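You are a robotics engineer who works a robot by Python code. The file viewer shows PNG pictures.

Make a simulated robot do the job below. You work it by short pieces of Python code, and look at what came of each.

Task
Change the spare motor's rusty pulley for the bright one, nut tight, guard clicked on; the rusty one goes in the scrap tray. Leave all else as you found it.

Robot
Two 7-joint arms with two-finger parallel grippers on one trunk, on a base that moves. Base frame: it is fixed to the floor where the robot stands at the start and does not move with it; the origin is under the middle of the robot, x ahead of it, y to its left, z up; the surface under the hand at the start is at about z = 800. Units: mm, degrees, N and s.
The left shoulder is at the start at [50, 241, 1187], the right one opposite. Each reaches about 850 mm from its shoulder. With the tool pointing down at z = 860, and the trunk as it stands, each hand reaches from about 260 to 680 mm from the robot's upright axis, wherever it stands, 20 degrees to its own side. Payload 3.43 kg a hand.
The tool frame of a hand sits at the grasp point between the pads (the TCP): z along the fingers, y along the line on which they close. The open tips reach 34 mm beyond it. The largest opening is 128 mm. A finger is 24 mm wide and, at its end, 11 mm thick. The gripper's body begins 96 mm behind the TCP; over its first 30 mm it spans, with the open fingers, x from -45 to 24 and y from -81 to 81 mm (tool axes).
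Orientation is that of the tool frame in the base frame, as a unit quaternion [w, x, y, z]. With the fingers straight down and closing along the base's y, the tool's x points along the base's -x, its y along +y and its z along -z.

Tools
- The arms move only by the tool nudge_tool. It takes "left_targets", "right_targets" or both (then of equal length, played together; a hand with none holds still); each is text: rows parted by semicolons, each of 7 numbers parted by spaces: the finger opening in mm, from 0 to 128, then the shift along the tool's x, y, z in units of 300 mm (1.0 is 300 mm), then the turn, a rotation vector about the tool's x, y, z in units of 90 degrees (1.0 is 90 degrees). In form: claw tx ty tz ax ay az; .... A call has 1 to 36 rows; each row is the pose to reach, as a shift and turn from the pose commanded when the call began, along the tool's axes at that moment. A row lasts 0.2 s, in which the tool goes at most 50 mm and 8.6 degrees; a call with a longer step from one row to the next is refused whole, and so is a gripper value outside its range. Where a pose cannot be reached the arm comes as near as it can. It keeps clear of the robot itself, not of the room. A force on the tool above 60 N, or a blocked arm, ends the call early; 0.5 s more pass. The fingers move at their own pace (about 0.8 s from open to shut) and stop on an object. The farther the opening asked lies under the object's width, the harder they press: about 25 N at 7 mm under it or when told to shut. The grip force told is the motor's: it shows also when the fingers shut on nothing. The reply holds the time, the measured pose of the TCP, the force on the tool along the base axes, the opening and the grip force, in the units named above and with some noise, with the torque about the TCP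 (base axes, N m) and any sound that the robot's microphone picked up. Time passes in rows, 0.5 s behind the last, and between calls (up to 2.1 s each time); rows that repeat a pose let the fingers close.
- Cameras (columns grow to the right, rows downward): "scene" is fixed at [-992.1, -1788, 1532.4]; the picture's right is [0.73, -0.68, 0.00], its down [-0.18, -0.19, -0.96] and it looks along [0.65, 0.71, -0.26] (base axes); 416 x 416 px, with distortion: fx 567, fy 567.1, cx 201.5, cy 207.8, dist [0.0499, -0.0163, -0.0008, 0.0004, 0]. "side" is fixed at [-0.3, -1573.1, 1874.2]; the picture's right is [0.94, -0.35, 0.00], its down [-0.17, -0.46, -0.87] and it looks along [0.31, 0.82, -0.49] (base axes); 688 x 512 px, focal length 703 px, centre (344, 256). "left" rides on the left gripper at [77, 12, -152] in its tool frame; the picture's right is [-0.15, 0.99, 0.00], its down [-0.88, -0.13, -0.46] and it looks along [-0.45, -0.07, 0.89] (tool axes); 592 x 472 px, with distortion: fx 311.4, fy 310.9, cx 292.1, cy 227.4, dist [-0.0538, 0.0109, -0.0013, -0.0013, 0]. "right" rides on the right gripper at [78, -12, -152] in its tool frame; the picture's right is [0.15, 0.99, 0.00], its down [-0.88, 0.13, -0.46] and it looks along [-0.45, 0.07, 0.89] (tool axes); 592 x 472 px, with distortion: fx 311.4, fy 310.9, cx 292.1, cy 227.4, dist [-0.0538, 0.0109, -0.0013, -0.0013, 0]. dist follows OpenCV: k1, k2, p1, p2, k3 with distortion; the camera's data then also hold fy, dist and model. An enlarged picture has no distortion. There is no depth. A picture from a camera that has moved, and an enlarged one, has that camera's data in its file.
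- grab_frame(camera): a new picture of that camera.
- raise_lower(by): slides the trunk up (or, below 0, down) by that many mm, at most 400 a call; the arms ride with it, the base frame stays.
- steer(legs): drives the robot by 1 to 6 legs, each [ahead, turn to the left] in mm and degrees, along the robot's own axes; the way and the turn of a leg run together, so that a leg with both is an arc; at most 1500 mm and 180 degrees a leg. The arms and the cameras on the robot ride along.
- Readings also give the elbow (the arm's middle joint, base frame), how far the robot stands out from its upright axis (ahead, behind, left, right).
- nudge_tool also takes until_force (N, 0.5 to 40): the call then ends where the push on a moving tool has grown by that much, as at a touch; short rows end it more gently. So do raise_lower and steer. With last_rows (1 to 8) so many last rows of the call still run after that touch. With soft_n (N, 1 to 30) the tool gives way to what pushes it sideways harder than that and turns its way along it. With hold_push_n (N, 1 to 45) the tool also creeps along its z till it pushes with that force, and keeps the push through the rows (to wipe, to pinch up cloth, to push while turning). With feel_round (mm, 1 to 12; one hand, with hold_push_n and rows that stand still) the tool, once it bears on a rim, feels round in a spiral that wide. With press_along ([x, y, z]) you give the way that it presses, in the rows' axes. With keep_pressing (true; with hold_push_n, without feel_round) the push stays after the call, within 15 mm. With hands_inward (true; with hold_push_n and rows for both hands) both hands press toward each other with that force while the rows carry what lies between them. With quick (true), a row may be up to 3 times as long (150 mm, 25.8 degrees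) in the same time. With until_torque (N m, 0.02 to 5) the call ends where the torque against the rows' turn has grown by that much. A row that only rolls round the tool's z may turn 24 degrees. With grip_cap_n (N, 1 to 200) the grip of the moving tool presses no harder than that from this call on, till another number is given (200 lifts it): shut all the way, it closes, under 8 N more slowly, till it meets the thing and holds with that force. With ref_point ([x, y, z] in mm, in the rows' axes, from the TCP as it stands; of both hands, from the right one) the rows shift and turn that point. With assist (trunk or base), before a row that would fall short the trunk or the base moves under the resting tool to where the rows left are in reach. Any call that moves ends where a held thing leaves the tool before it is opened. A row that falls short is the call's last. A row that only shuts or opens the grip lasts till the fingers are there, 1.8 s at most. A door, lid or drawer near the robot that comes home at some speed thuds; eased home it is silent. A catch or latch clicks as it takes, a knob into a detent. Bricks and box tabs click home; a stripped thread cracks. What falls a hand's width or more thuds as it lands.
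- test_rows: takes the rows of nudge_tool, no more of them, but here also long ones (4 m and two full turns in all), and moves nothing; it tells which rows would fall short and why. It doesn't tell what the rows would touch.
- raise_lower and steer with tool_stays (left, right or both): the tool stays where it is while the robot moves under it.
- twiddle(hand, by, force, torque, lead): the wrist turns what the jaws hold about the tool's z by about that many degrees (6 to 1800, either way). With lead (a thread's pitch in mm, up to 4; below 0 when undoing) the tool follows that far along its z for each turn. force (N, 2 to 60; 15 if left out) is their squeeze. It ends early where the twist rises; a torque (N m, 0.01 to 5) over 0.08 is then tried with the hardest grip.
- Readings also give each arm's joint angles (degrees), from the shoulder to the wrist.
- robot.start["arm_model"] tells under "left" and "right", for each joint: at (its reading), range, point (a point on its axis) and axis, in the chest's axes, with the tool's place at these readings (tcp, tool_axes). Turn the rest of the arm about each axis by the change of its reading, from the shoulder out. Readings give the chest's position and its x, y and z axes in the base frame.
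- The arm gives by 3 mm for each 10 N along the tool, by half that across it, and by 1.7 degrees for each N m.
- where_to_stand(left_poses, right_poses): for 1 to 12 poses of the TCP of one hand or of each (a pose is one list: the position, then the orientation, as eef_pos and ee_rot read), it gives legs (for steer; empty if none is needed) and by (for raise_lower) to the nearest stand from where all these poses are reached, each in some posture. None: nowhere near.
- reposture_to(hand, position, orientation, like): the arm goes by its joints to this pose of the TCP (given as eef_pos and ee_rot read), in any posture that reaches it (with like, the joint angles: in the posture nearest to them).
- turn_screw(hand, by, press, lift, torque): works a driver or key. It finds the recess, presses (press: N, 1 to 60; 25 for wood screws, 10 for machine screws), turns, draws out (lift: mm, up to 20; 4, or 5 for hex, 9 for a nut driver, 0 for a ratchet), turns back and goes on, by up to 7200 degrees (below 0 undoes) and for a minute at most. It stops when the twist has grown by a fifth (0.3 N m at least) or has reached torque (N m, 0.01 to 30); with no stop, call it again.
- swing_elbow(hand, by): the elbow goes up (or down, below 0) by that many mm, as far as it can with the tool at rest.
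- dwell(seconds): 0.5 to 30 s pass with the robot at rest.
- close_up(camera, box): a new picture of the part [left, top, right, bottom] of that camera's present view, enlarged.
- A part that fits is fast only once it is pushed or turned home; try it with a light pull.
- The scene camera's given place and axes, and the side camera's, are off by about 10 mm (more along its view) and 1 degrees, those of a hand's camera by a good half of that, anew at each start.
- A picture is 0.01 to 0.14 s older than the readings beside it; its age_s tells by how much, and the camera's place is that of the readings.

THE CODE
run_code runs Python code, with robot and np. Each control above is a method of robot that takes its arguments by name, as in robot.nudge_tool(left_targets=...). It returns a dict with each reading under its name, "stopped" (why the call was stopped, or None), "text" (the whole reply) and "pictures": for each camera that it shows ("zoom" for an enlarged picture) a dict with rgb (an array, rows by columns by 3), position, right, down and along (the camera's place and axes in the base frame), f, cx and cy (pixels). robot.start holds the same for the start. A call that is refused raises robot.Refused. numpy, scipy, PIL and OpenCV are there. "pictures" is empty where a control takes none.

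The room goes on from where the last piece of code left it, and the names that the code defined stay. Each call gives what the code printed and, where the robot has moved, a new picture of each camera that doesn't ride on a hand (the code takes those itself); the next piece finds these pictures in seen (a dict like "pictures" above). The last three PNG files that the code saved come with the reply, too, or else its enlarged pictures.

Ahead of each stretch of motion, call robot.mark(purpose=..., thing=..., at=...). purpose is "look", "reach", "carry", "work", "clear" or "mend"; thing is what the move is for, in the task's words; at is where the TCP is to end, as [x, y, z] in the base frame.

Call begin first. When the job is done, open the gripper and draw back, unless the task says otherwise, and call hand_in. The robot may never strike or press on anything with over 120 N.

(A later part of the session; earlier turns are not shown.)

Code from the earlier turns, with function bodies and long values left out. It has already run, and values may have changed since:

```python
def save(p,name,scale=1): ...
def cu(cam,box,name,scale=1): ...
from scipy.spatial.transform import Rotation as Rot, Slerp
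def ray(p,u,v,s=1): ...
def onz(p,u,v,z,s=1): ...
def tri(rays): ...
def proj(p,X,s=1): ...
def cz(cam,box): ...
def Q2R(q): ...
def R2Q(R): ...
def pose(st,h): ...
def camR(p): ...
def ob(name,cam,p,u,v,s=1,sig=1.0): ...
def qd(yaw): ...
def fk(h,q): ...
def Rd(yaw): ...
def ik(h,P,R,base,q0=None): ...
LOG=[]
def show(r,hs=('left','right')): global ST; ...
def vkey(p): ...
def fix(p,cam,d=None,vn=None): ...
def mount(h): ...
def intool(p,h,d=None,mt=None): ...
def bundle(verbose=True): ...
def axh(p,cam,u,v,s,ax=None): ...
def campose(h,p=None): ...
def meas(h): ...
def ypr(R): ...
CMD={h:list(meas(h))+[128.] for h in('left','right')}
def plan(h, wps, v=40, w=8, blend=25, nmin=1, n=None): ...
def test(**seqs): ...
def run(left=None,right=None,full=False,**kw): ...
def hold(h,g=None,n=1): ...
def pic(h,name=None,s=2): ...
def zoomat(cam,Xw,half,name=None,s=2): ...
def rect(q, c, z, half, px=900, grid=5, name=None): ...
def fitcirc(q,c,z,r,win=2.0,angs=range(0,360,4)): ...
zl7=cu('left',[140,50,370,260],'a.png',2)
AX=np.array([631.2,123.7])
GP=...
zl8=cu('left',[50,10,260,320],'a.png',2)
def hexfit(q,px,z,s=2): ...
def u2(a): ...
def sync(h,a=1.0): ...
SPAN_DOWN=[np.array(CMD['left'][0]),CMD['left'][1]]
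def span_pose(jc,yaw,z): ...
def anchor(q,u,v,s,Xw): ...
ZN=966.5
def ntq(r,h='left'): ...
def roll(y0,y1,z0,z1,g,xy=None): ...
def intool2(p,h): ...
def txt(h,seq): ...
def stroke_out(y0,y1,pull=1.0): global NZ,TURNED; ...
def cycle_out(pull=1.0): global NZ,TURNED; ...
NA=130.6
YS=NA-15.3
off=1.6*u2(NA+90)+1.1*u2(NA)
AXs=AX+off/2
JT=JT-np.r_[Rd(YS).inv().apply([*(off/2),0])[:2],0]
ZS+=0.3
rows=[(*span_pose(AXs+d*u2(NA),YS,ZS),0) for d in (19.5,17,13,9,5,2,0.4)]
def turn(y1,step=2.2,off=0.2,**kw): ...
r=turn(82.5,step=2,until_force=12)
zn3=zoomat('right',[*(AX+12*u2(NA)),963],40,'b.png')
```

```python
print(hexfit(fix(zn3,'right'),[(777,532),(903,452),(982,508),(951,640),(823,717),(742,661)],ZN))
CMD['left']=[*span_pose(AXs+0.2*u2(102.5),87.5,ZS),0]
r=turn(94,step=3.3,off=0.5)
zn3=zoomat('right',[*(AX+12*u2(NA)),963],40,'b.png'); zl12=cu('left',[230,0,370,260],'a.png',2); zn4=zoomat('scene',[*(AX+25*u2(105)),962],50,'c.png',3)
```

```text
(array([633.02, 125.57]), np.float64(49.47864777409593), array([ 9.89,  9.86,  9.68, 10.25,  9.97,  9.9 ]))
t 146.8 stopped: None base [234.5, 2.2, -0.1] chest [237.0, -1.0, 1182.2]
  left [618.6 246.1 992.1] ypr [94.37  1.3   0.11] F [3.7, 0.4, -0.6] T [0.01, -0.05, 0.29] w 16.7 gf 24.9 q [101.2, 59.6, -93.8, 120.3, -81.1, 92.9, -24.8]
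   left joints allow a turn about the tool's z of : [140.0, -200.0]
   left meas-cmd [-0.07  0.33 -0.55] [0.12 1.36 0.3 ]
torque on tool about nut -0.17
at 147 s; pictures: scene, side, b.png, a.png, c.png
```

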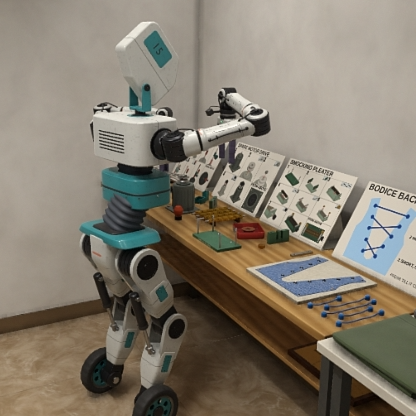

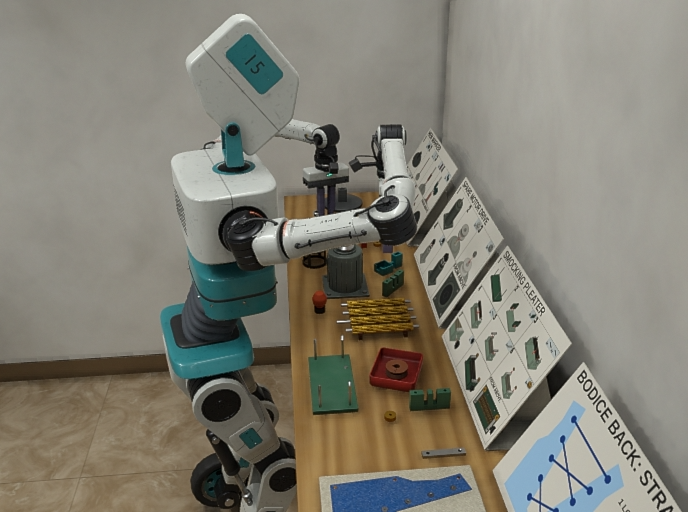

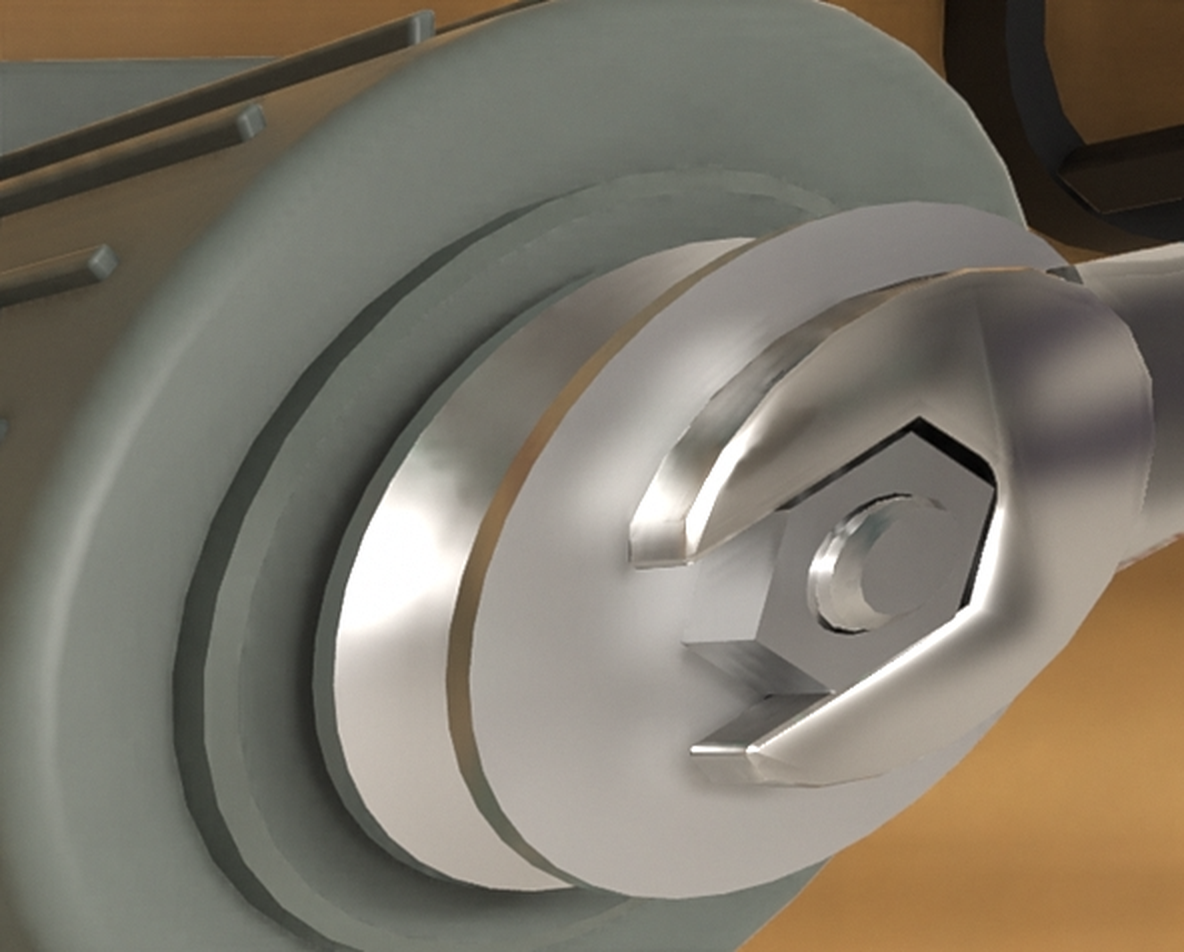

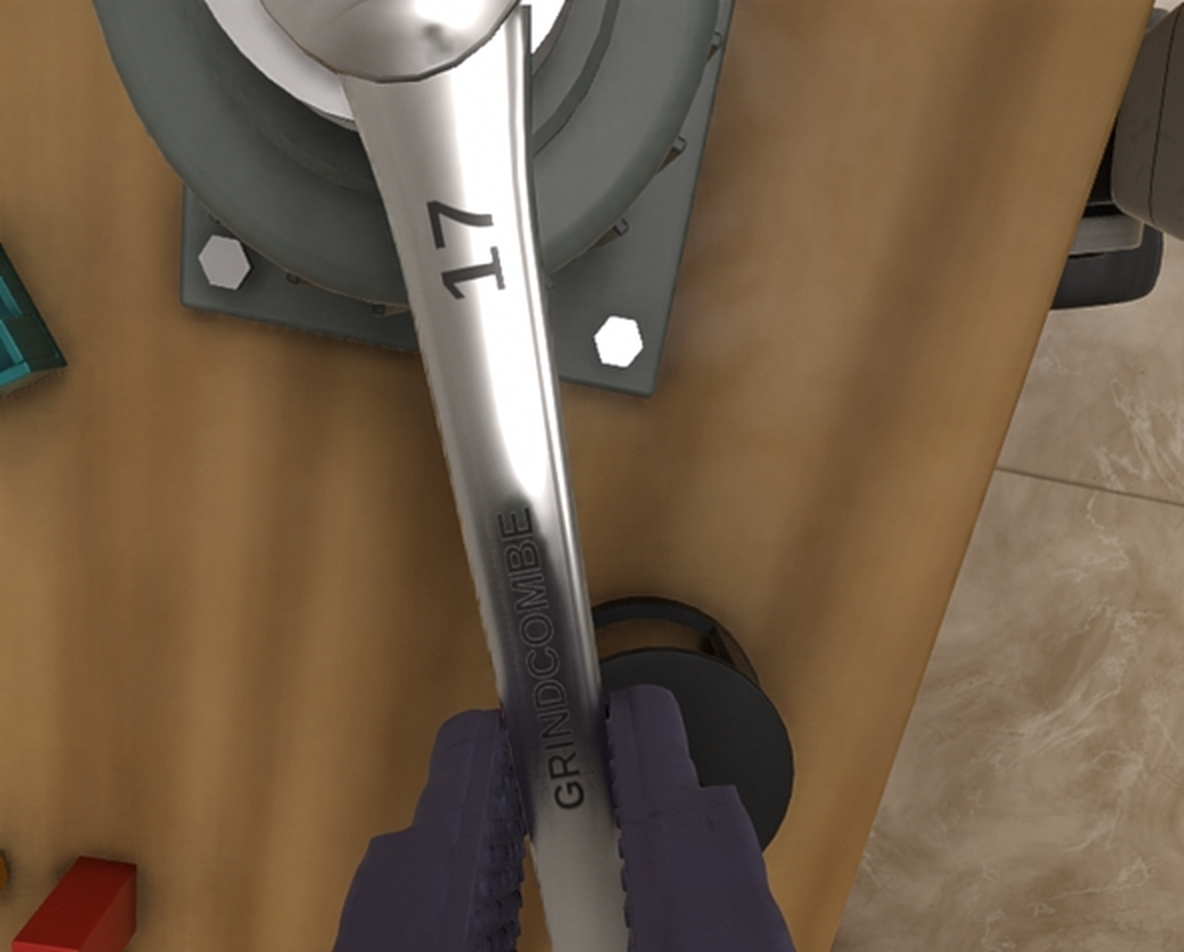

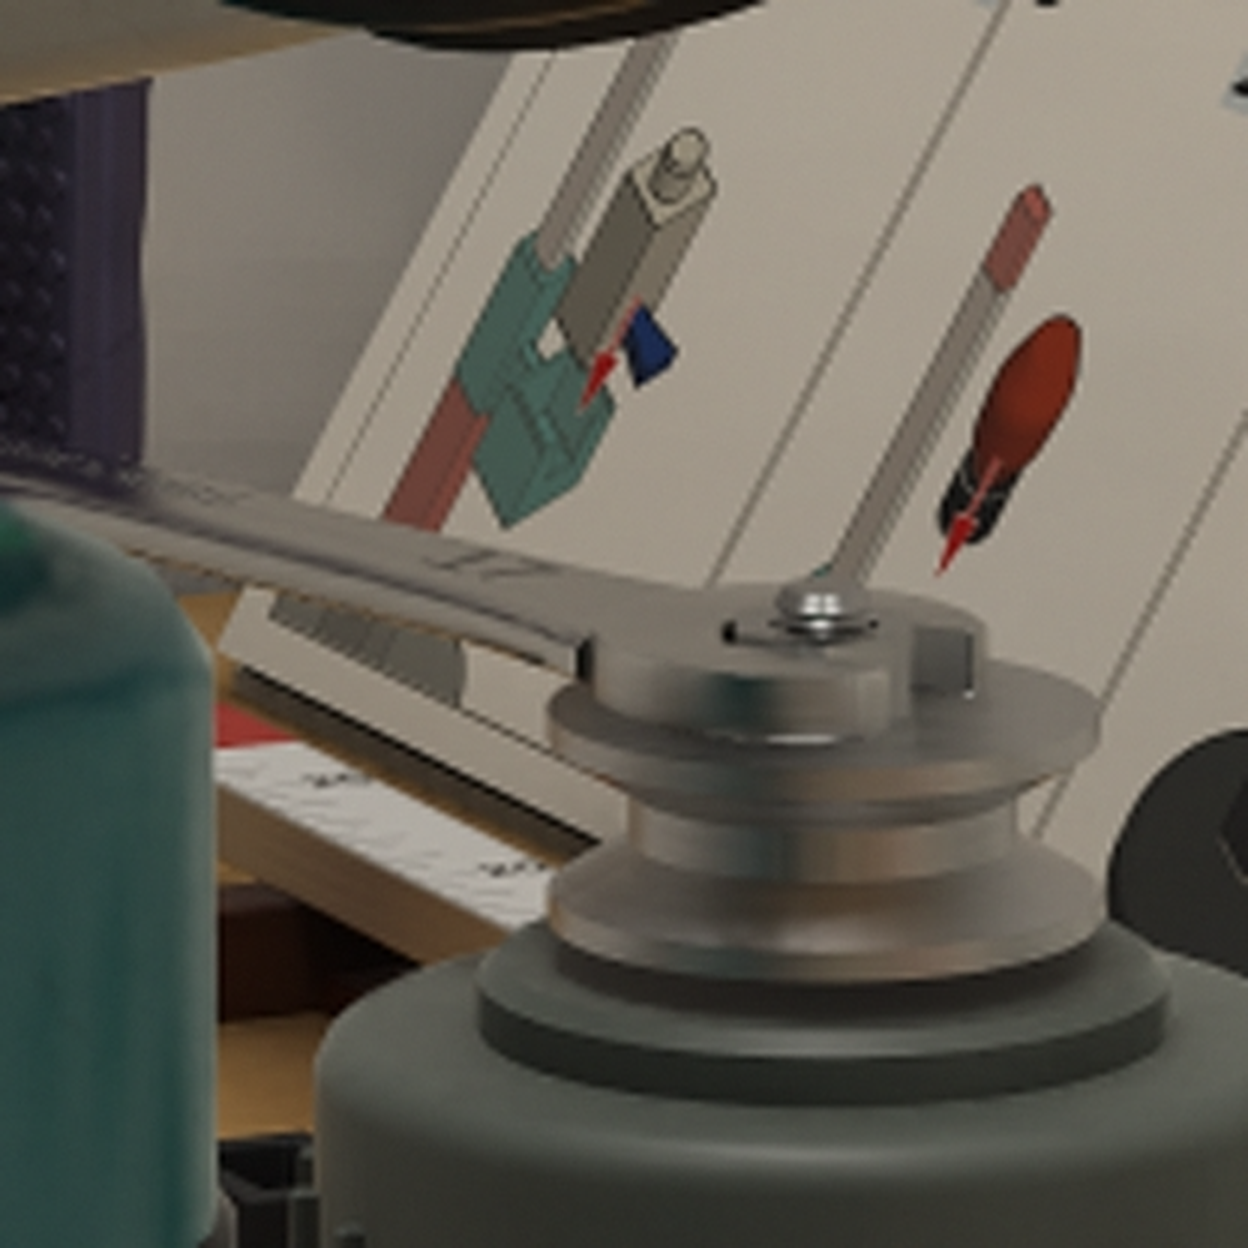

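```python
print(hexfit(fix(zn3,'right'),[(788,510),(913,432),(993,487),(961,615),(835,693),(755,640)],ZN))
P,R,g=CMD['left']; CMD['left'][1]=Rot.from_rotvec(np.radians([0.1,1.5,0]))*R; CMD['left'][0]=P+[-1.2,0.3,-0.3]
R94=Rd(94.2); P1=P+[-0.5,0.3,0.2]
rows=[(P1+[*(d*u2(109.5)),dz],R94,0) for d,dz in((3,0),(9,0.3),(16,0.6),(23,2))]
robot.mark(purpose='clear',thing='nut',at=list(rows[-1][0]))
r=run(left=rows,until_force=12)
zn3=zoomat('right',[*(AX+12*u2(NA)),963],40,'b.png')
if not r['stopped']:
    PS,RS=SPAN_DOWN
    robot.mark(purpose='carry',thing='spanner back to its place',at=list(PS))
    seq=plan('left',[([625,300,1003],91,0),([690,355,960],82,0),([*PS[:2],900],80.6,0),([*PS[:2],843],80.6,0)],v=35,blend=20)
    r=run(left=seq)
    L5=pic('left','l.png'); zn4=zoomat('scene',[*AX,962],50,'c.png',3)
```

```text
(array([631.08, 125.9 ]), np.float64(49.798945907617934), array([10.06,  9.86,  9.82, 10.16,  9.99,  9.97]))
t 148.2 stopped: stopped in row 4 (left hand): the force on the tool changed by as much as was asked; the commanded pose now lies on the row's line, as far along as the tool got base [234.4, 2.3, -0.1] chest [236.6, -0.8, 1182.2]
  left [616.2 253.2 990.2] ypr [94.29 -0.19 -0.8 ] F [1.6, 0.4, -0.9] T [-0.03, -0.02, 0.18] w 16.7 gf 25.2 q [100.7, 62.2, -93.3, 122.0, -82.2, 91.9, -25.7]
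   left joints allow a turn about the tool's z of : [140.0, -200.0]
   stopped in row 4 (left hand) : the force on the tool changed by as much as was asked; the commanded pose now lies on the row's line, as far along as the tool got
   left meas-cmd [  5.86 -14.9   -4.18] [-0.76 -0.13  0.06]
at 148 s; pictures: scene, side, b.png
```

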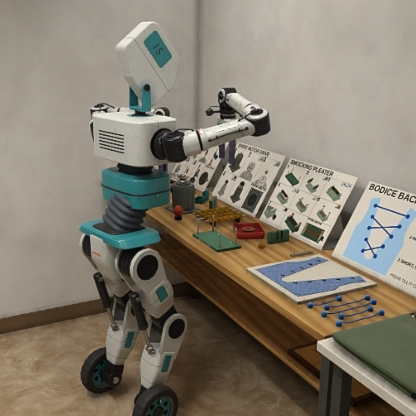

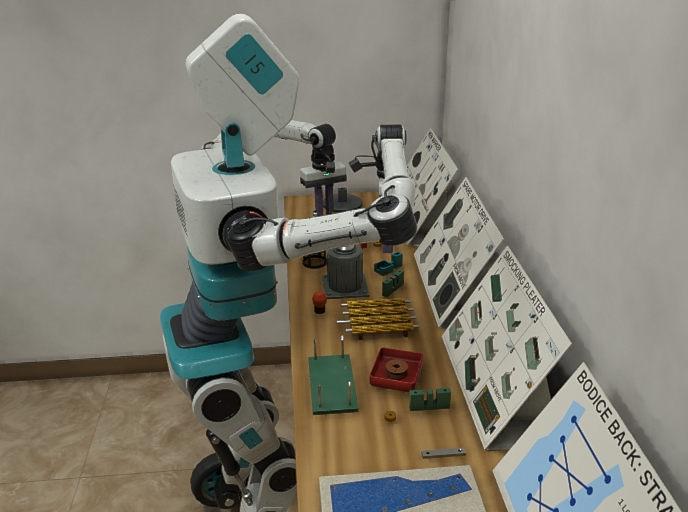

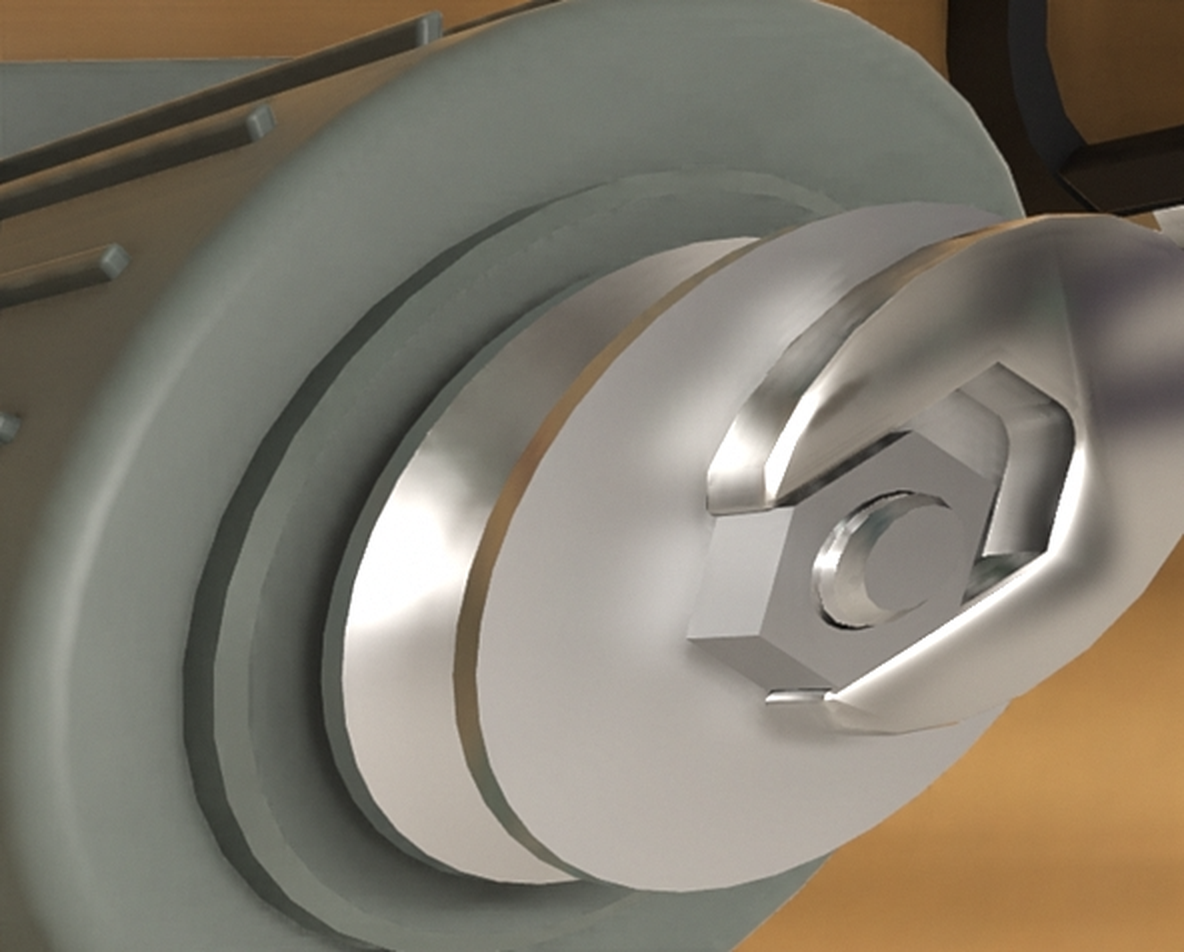

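```python
print(hexfit(fix(zn3,'right'),[(793,507),(917,430),(996,484),(965,612),(839,690),(759,637)],ZN))
zl12=cu('left',[230,0,370,260],'a.png',2); zn4=zoomat('scene',[*(AX+25*u2(105)),962],50,'c.png',3)
print(CMD['left'][0],ypr(CMD['left'][1]),LOG[-1]['text'])
```

```text
(array([630.88, 126.35]), np.float64(49.83810690504387), array([10.1 ,  9.91,  9.85, 10.26, 10.09, 10.07]))
[615.72 252.83 990.72] [94.26  0.76 -0.07] t: 148.2
left_eef_pos: [616.2, 253.2, 990.2]
left_ee_rot: [0.004, 0.733, -0.68, 0.006]
left_force: [1.6, 0.4, -0.9]
left_wrist_torque: [-0.03, -0.02, 0.18]
left_gripper_width: 16.7
left_gripper_force: 25.2
left_joint angles: [100.7, 62.2, -93.3, 122.0, -82.2, 91.9, -25.7]
left_elbow: [447.1, 503.2, 1207.9]
right_eef_pos: [655.8, -126.1, 1100.3]
right_ee_rot: [-0.001, 0.215, 0.977, 0.001]
right_force: [0.0, -0.3, 0.2]
right_wrist_torque: [-0.02, -0.01, 0.04]
right_gripper_width: 110.4
right_gripper_force: 0.0
right_joint angles: [106.9, 33.3, -82.7, 101.6, -72.3, 102.8, -84.0]
right_elbow: [544.7, -394.7, 1265.8]
left joints allow a turn about the tool's z of: [140.0, -200.0]
trunk travel left (down, up): [-353.0, 48.0]
robot x, y, heading: [234.4, 2.3, -0.1]
stands out: [468.0, 280.0, 568.0, 456.0]
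chest position: [236.6, -0.8, 1182.2]
chest axes: [[1.0, -0.0037, 0.0], [0.0037, 1.0, -0.0003], [0.0, 0.0003, 1.0]]
stopped in row 4 (left hand): the force on the tool changed by as much as was asked; the commanded pose now lies on the row's line, as far along as the tool got
at 148 s; pictures: a.png, c.png
```

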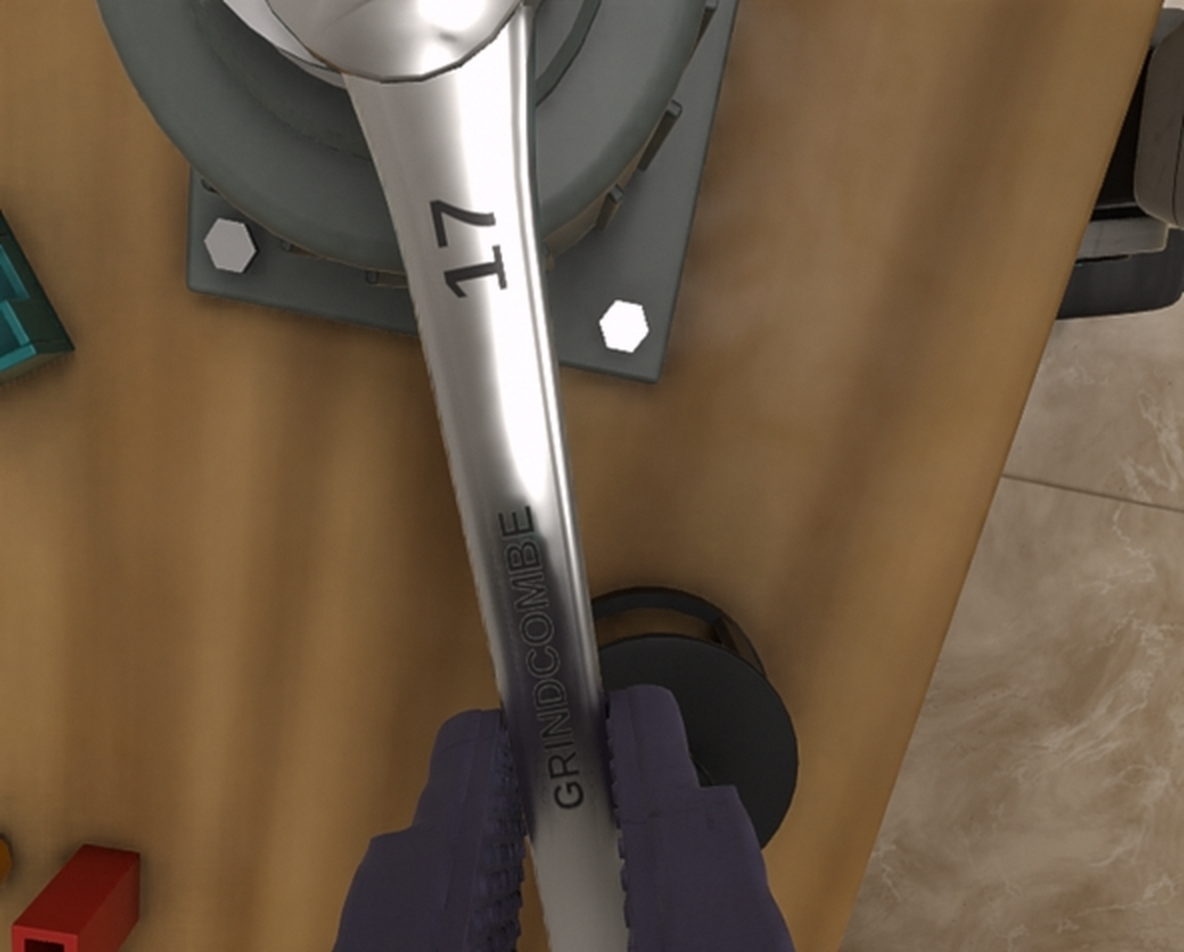

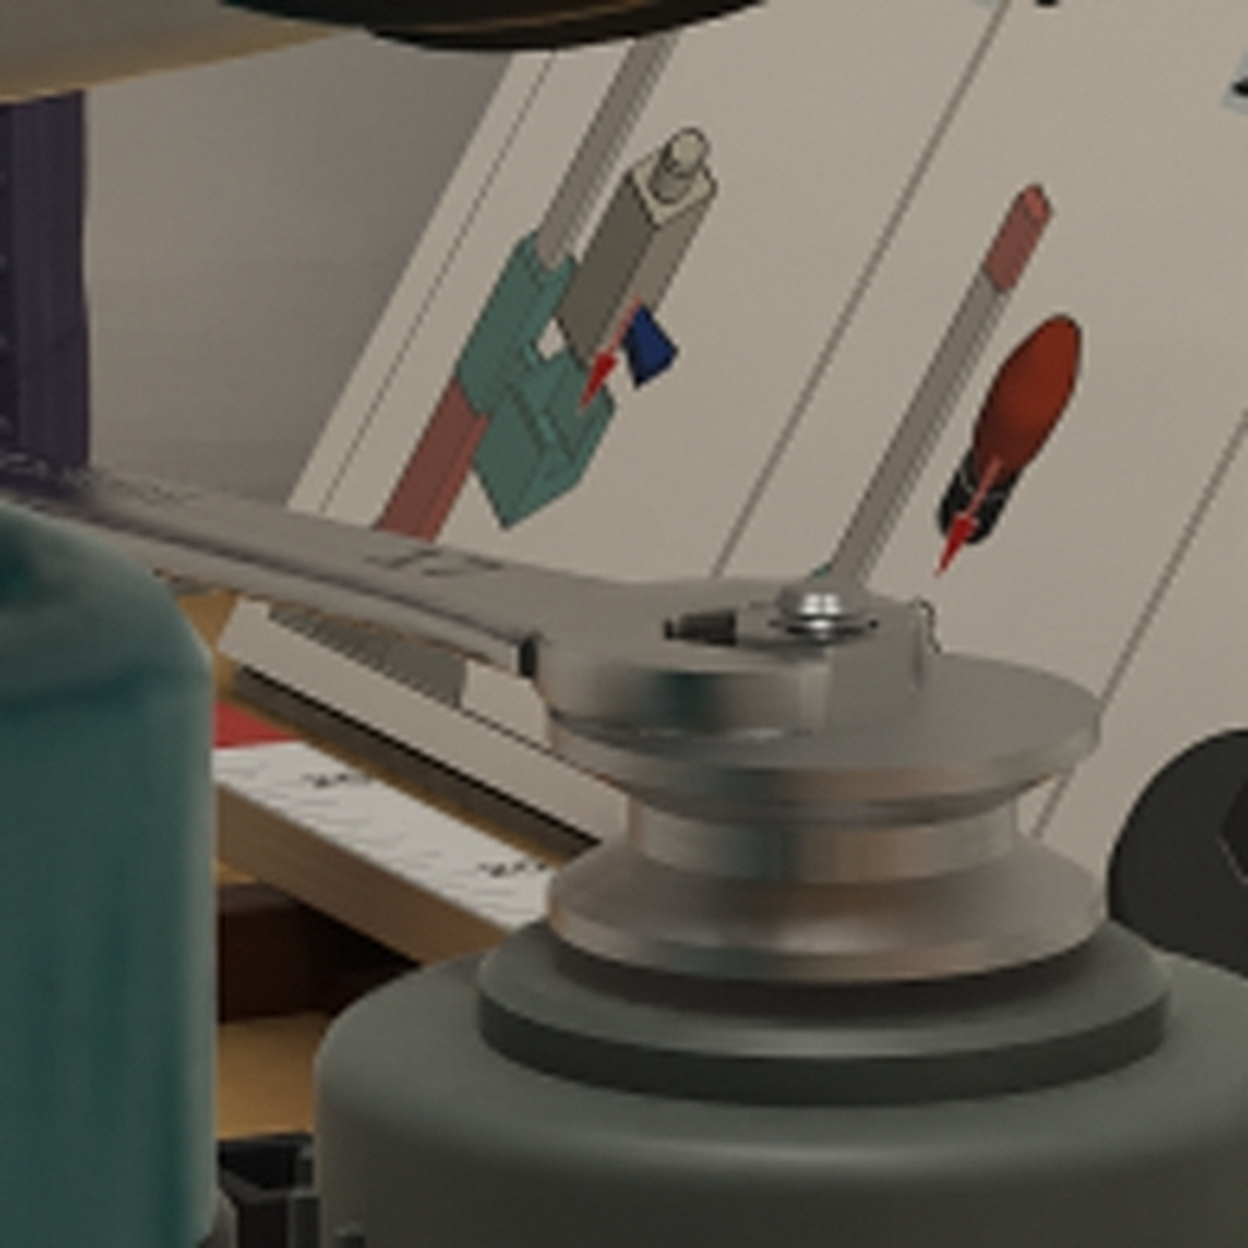

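```python
P,R,g=CMD['left']; P1=P+[0.9,0.3,0]
rows=[(P1+[*(d*u2(109.5)),dz],R,0) for d,dz in((0.5,2),(3,5),(7,9),(12,14))]
robot.mark(purpose='clear',thing='nut',at=list(rows[-1][0]))
r=run(left=rows,until_force=12)
if not r['stopped']:
    PS,RS=SPAN_DOWN
    robot.mark(purpose='carry',thing='spanner back to its place',at=list(PS))
    seq=plan('left',[([622,302,1008],91,0),([690,355,960],82,0),([*PS[:2],900],80.0,0),([*PS[:2],843],80.0,0)],v=35,blend=20)
    r=run(left=seq)
L5=pic('left','l.png'); zn4=zoomat('scene',[*AX,962],50,'c.png',3); zn3=zoomat('right',[*(AX+12*u2(NA)),963],40,'b.png')
```

```text
t 149.5 stopped: None base [234.4, 2.2, -0.1] chest [236.6, -1.0, 1182.2]
  left [ 611.6  263.5 1005. ] ypr [94.21 -0.08 -0.08] F [0.2, 0.5, -0.8] T [0.08, 0.0, -0.01] w 16.6 gf 24.8 q [102.2, 63.7, -92.2, 122.3, -80.9, 94.5, -26.7]
   left joints allow a turn about the tool's z of : [140.0, -200.0]
   left meas-cmd [-1.22 -1.19  0.61] [ 0.75  0.08 -0.07]
t 151.8 stopped: None base [234.4, 2.2, -0.1] chest [236.6, -1.0, 1181.9]
  left [698.  363.6 844.7] ypr [79.93  0.19  0.59] F [-0.7, -0.2, 0.0] T [0.05, -0.04, 0.03] w 16.6 gf 24.5 q [84.2, 62.7, -100.5, 95.7, -94.7, 75.1, -65.9]
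   left joints allow a turn about the tool's z of : [100.0, -230.0]
   left meas-cmd [-1.21  0.96  1.92] [ 0.59  0.22 -0.04]
at 152 s; pictures: scene, side, l.png, c.png, b.png
```

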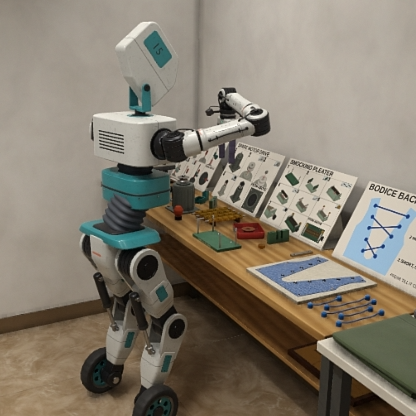

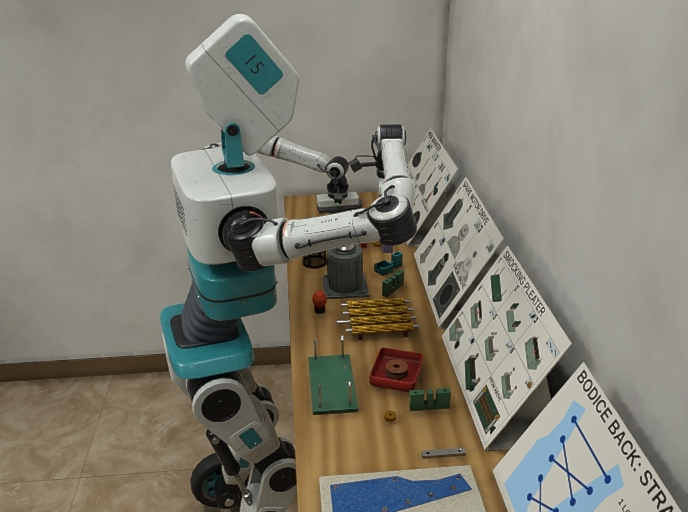

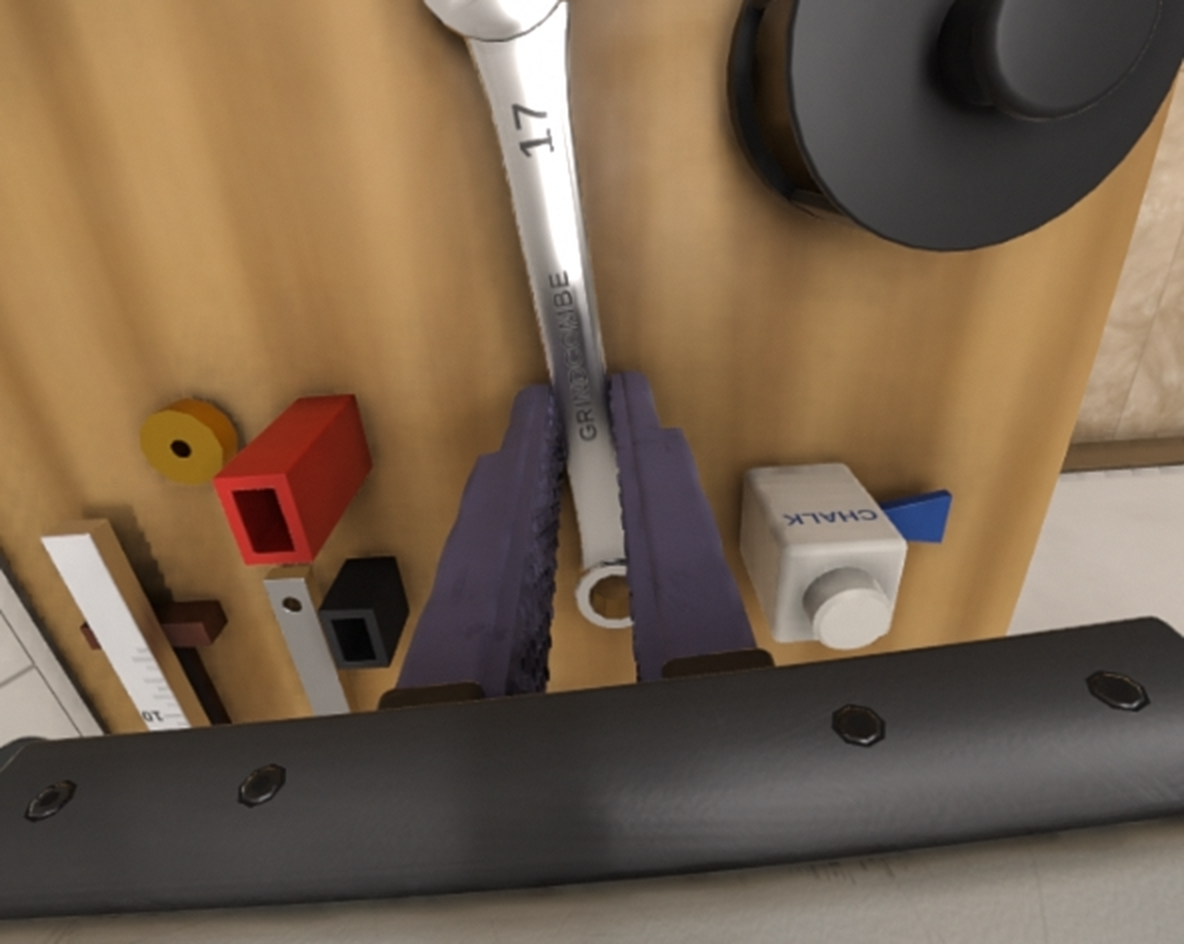

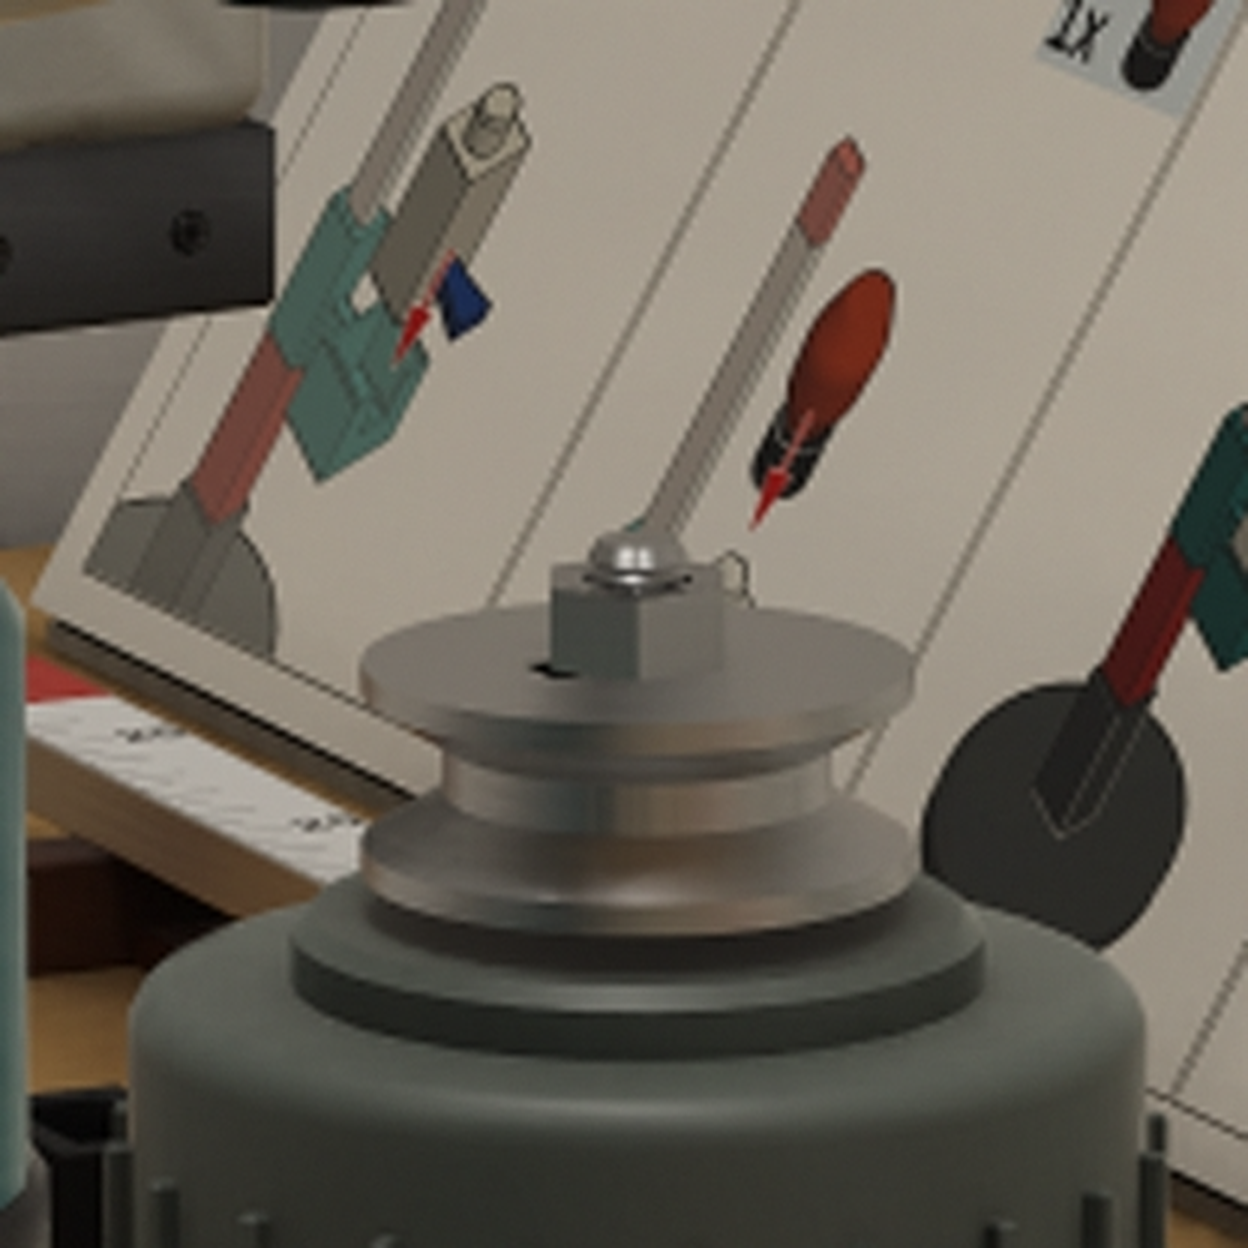

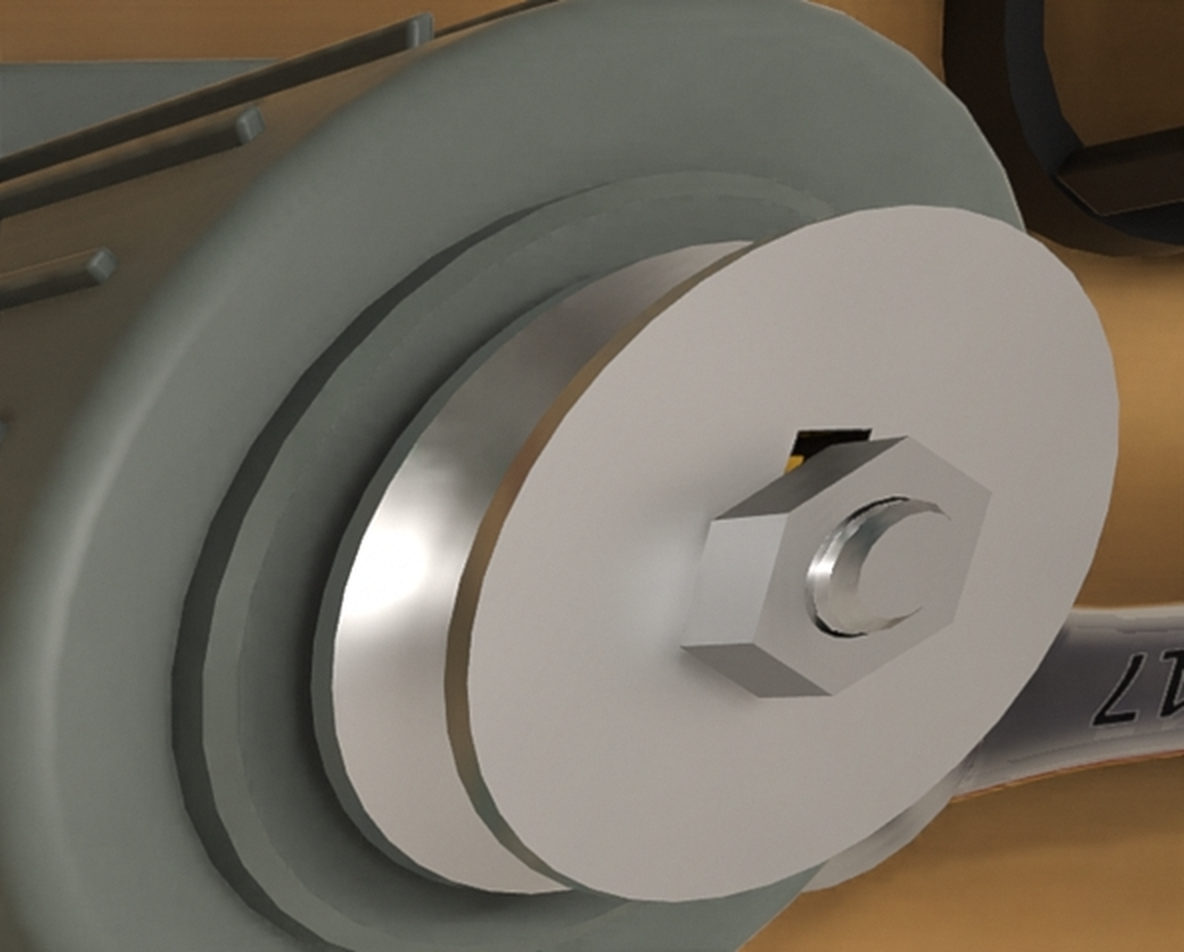

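```python
print(hexfit(fix(zn3,'right'),[(787,513),(908,437),(991,492),(951,622),(833,696),(752,643)],ZN))
P,R,g=CMD['left']; CMD['left'][1]=Rot.from_rotvec(np.radians([0.68,0.12,0]))*R; CMD['left'][0]=P+[-1.1,0,0.5]
r=run(left=[(np.array([*PS[:2],z]),R,0) for z in (839.5,837,835.5,834.5,833.7)],until_force=3)
r=run(left=hold('left',34))
robot.mark(purpose='clear',thing='spanner',at=[*PS[:2],925])
P,R,g=CMD['left']; print(P,ypr(R))
robot.mark(purpose='reach',thing='guard',at=[*GP,892.6])
r=run(left=plan('left',[(P+[0,0,50],79.5,36),([690,355,930],79,42),([*GP,930],75,48),([*GP,897],75,46)],v=35,blend=15))
L5=pic('left','l.png'); zl13=cu('left',[140,50,370,260],'a.png',2)
for z_ in (39,40,41,42): print(z_,fitcirc(intool2(zl13,'left'),[0,0],z_,38.6,3))
print('ref',fitcirc(intool2(zl7,'left'),[0,0],36,38.6,3),fitcirc(intool2(zl8,'left'),[0,0],36,38.6,3))
```

```text
(array([631.06, 125.79]), np.float64(49.293444047798005), array([9.93, 9.84, 9.95, 9.83, 9.91, 9.89]))
t 153.4 stopped: None base [234.4, 2.3, -0.1] chest [236.5, -1.0, 1182.0]
  left [699.4 363.6 834.7] ypr [80.18  0.19 -0.31] F [-0.7, 0.6, 0.9] T [-0.15, 0.02, 0.01] w 16.6 gf 24.4 q [82.8, 62.4, -100.5, 94.3, -94.3, 73.3, -67.0]
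   left joints allow a turn about the tool's z of : [100.0, -240.0]
   left meas-cmd [-0.3   1.15  0.98] [-0.39  0.24  0.1 ]
t 153.9 stopped: None base [234.4, 2.2, -0.1] chest [236.6, -1.1, 1181.9]
  left [699.1 363.4 834.6] ypr [80.02 -0.15 -0.18] F [0.2, -0.5, -0.2] T [-0.02, -0.02, -0.03] w 33.5 gf 0.1 q [82.8, 62.5, -100.6, 94.8, -94.8, 73.2, -66.4]
   left_mean force : [0.2, 0.45, 0.11]
   right_mean force : [-0.2, -0.16, -0.11]
   left joints allow a turn about the tool's z of : [100.0, -240.0]
   left meas-cmd [-0.46  0.94  0.56] [-0.16 -0.11  0.06]
[698.92 362.6  833.7 ] [80.  0.  0.]
t 156.7 stopped: None base [234.4, 2.2, -0.1] chest [236.4, -0.5, 1181.3]
  left [596.2 297.5 896.6] ypr [74.89 -0.05 -0.25] F [0.1, 0.0, -0.5] T [0.02, 0.01, -0.02] w 46.5 gf 0.0 q [89.6, 71.4, -99.5, 125.0, -95.7, 81.8, -50.8]
   left joints allow a turn about the tool's z of : [120.0, -220.0]
   left meas-cmd [ 1.33 -0.27 -0.02] [-0.27  0.02 -0.06]
39 (array([ 0.96,  2.17, 38.36]), 45, 90)
40 (array([ 0.38,  1.99, 38.4 ]), 44, 89)
41 (array([-0.1 ,  2.08, 38.55]), 42, 88)
42 (array([-0.25,  2.01, 38.96]), 45, 89)
ref (array([ 0.88,  0.06, 38.66]), 40, 78) (array([ 0.85, -0.01, 38.63]), 38, 80)
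at 157 s; pictures: scene, side, l.png, a.png
```

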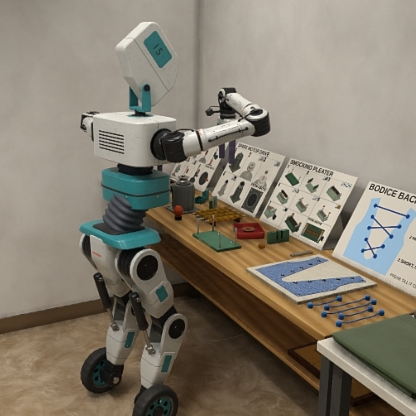

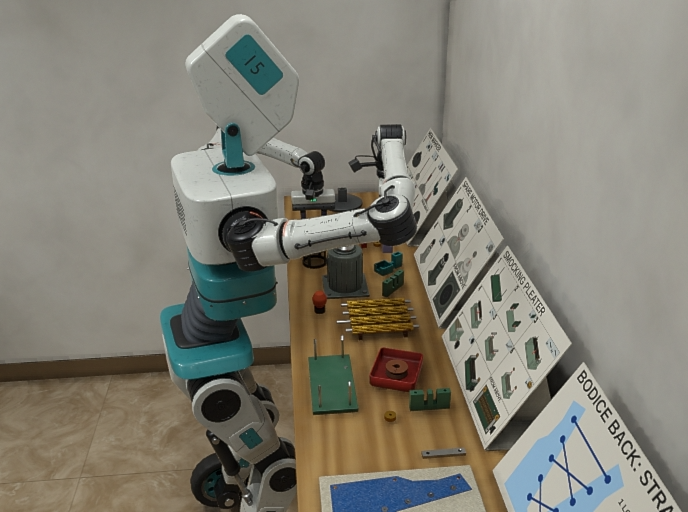

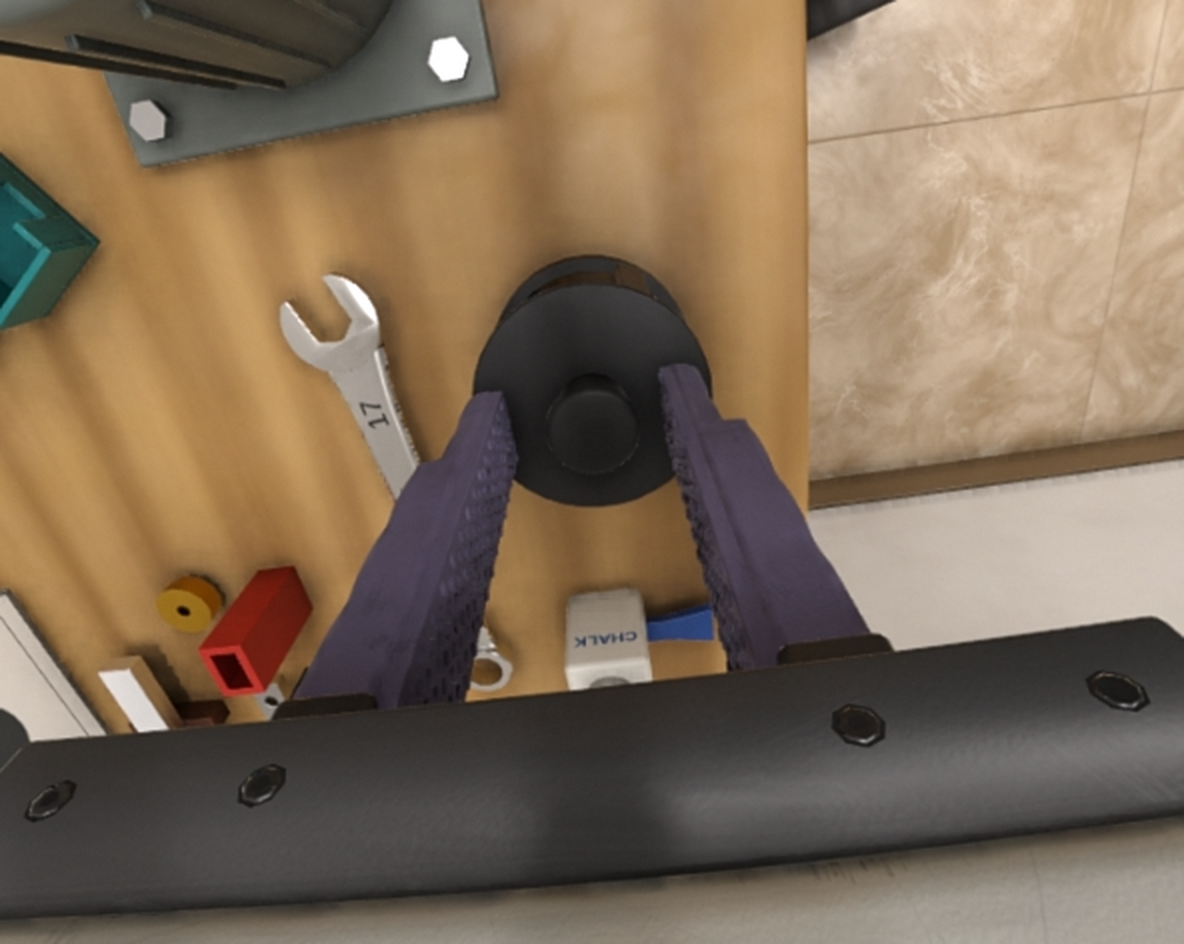

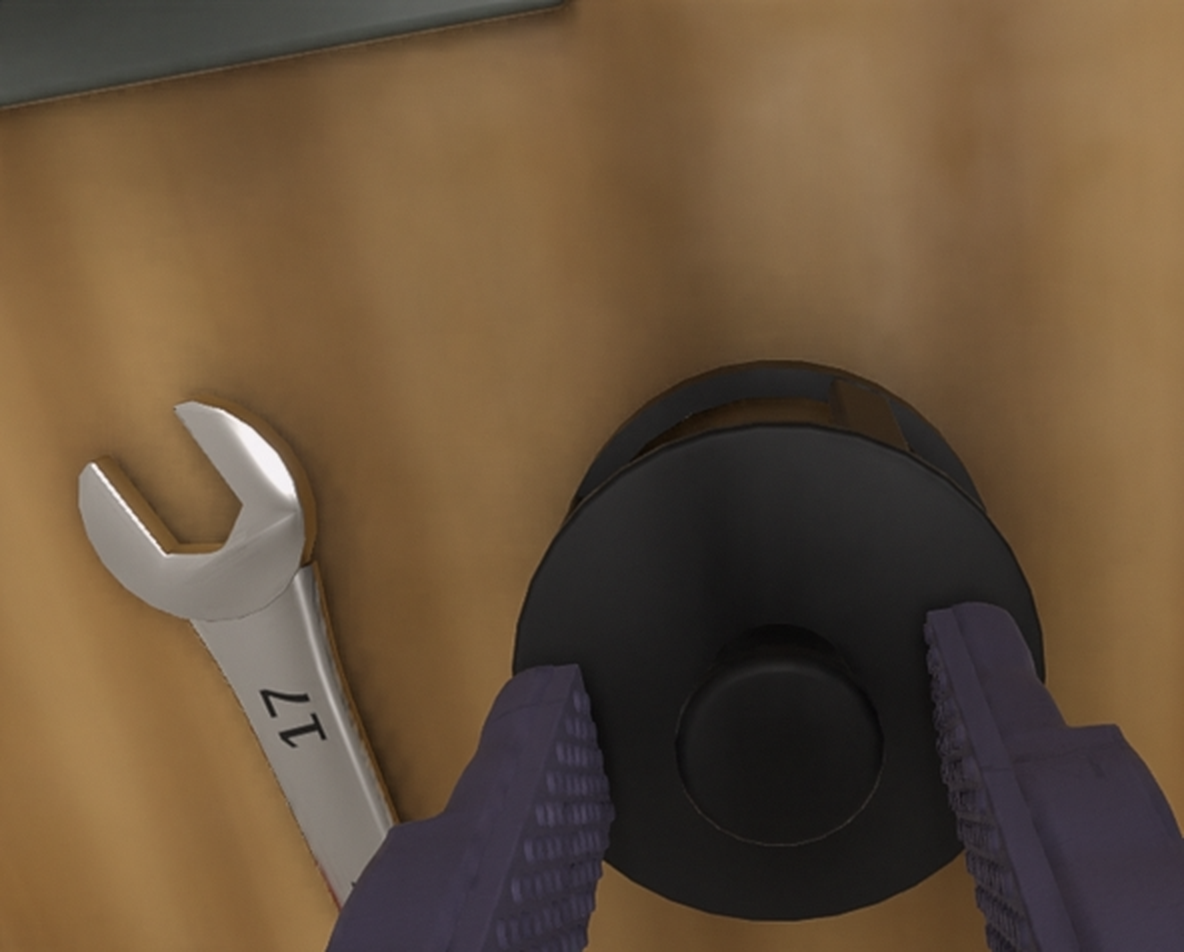

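```python
P,R,g=CMD['left']; CMD['left'][0]=P+R.apply([0.6,-1.8,-0.3]); CMD['left'][1]=Rot.from_rotvec(np.radians([-0.2,0,0]))*R
Pg=P+R.apply([0.5,0,4.4])
r=run(left=[(Pg,R,38),(Pg,R,0)])
zl13=cu('left',[140,50,370,260],'a.png',2); print(fitcirc(intool2(zl13,'left'),[0,0],36,38.6,3))
if 24<r['left_gripper_width']<28:
    robot.mark(purpose='carry',thing='guard onto the motor',at=[*AX,1017])
    r=run(left=plan('left',[([*GP,1020],72,0),([606,240,1090],66,0),([*AX,1090],60,0),([*AX,1036],60,0)],v=38,blend=15))
    zl14=cu('left',[200,90,380,260],'a.png',2); zg3=zoomat('scene',[*AX,975],62,'c.png',3); zg4=zoomat('right',[*AX,945],55,'b.png')
```

```text
t 157.7 stopped: None base [234.4, 2.2, -0.1] chest [236.4, -0.4, 1181.3]
  left [593.  298.3 892.2] ypr [75.05 -0.06  0.48] F [0.1, 1.3, 0.9] T [-0.02, 0.04, -0.04] w 25.7 gf 24.9 q [89.1, 71.2, -99.9, 125.5, -96.8, 81.8, -50.0]
   left joints allow a turn about the tool's z of : [120.0, -220.0]
   left meas-cmd [-0.8   0.69 -0.37] [ 0.49 -0.01 -0.01]
(array([ 0.85, -0.04, 38.72]), 41, 78)
t 160.5 stopped: None base [234.4, 2.2, -0.1] chest [236.5, 0.3, 1181.8]
  left [ 628.9  122.8 1035.5] ypr [60.    0.21  0.14] F [-0.2, -0.4, 0.2] T [0.02, -0.02, 0.0] w 25.5 gf 25.4 q [104.2, 36.6, -89.4, 112.2, -75.9, 94.2, -43.7]
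   left joints allow a turn about the tool's z of : [130.0, -220.0]
   left meas-cmd [-2.59  0.18 -0.35] [ 0.13  0.17 -0.05]
at 160 s; pictures: scene, side, a.png, c.png, b.png
```

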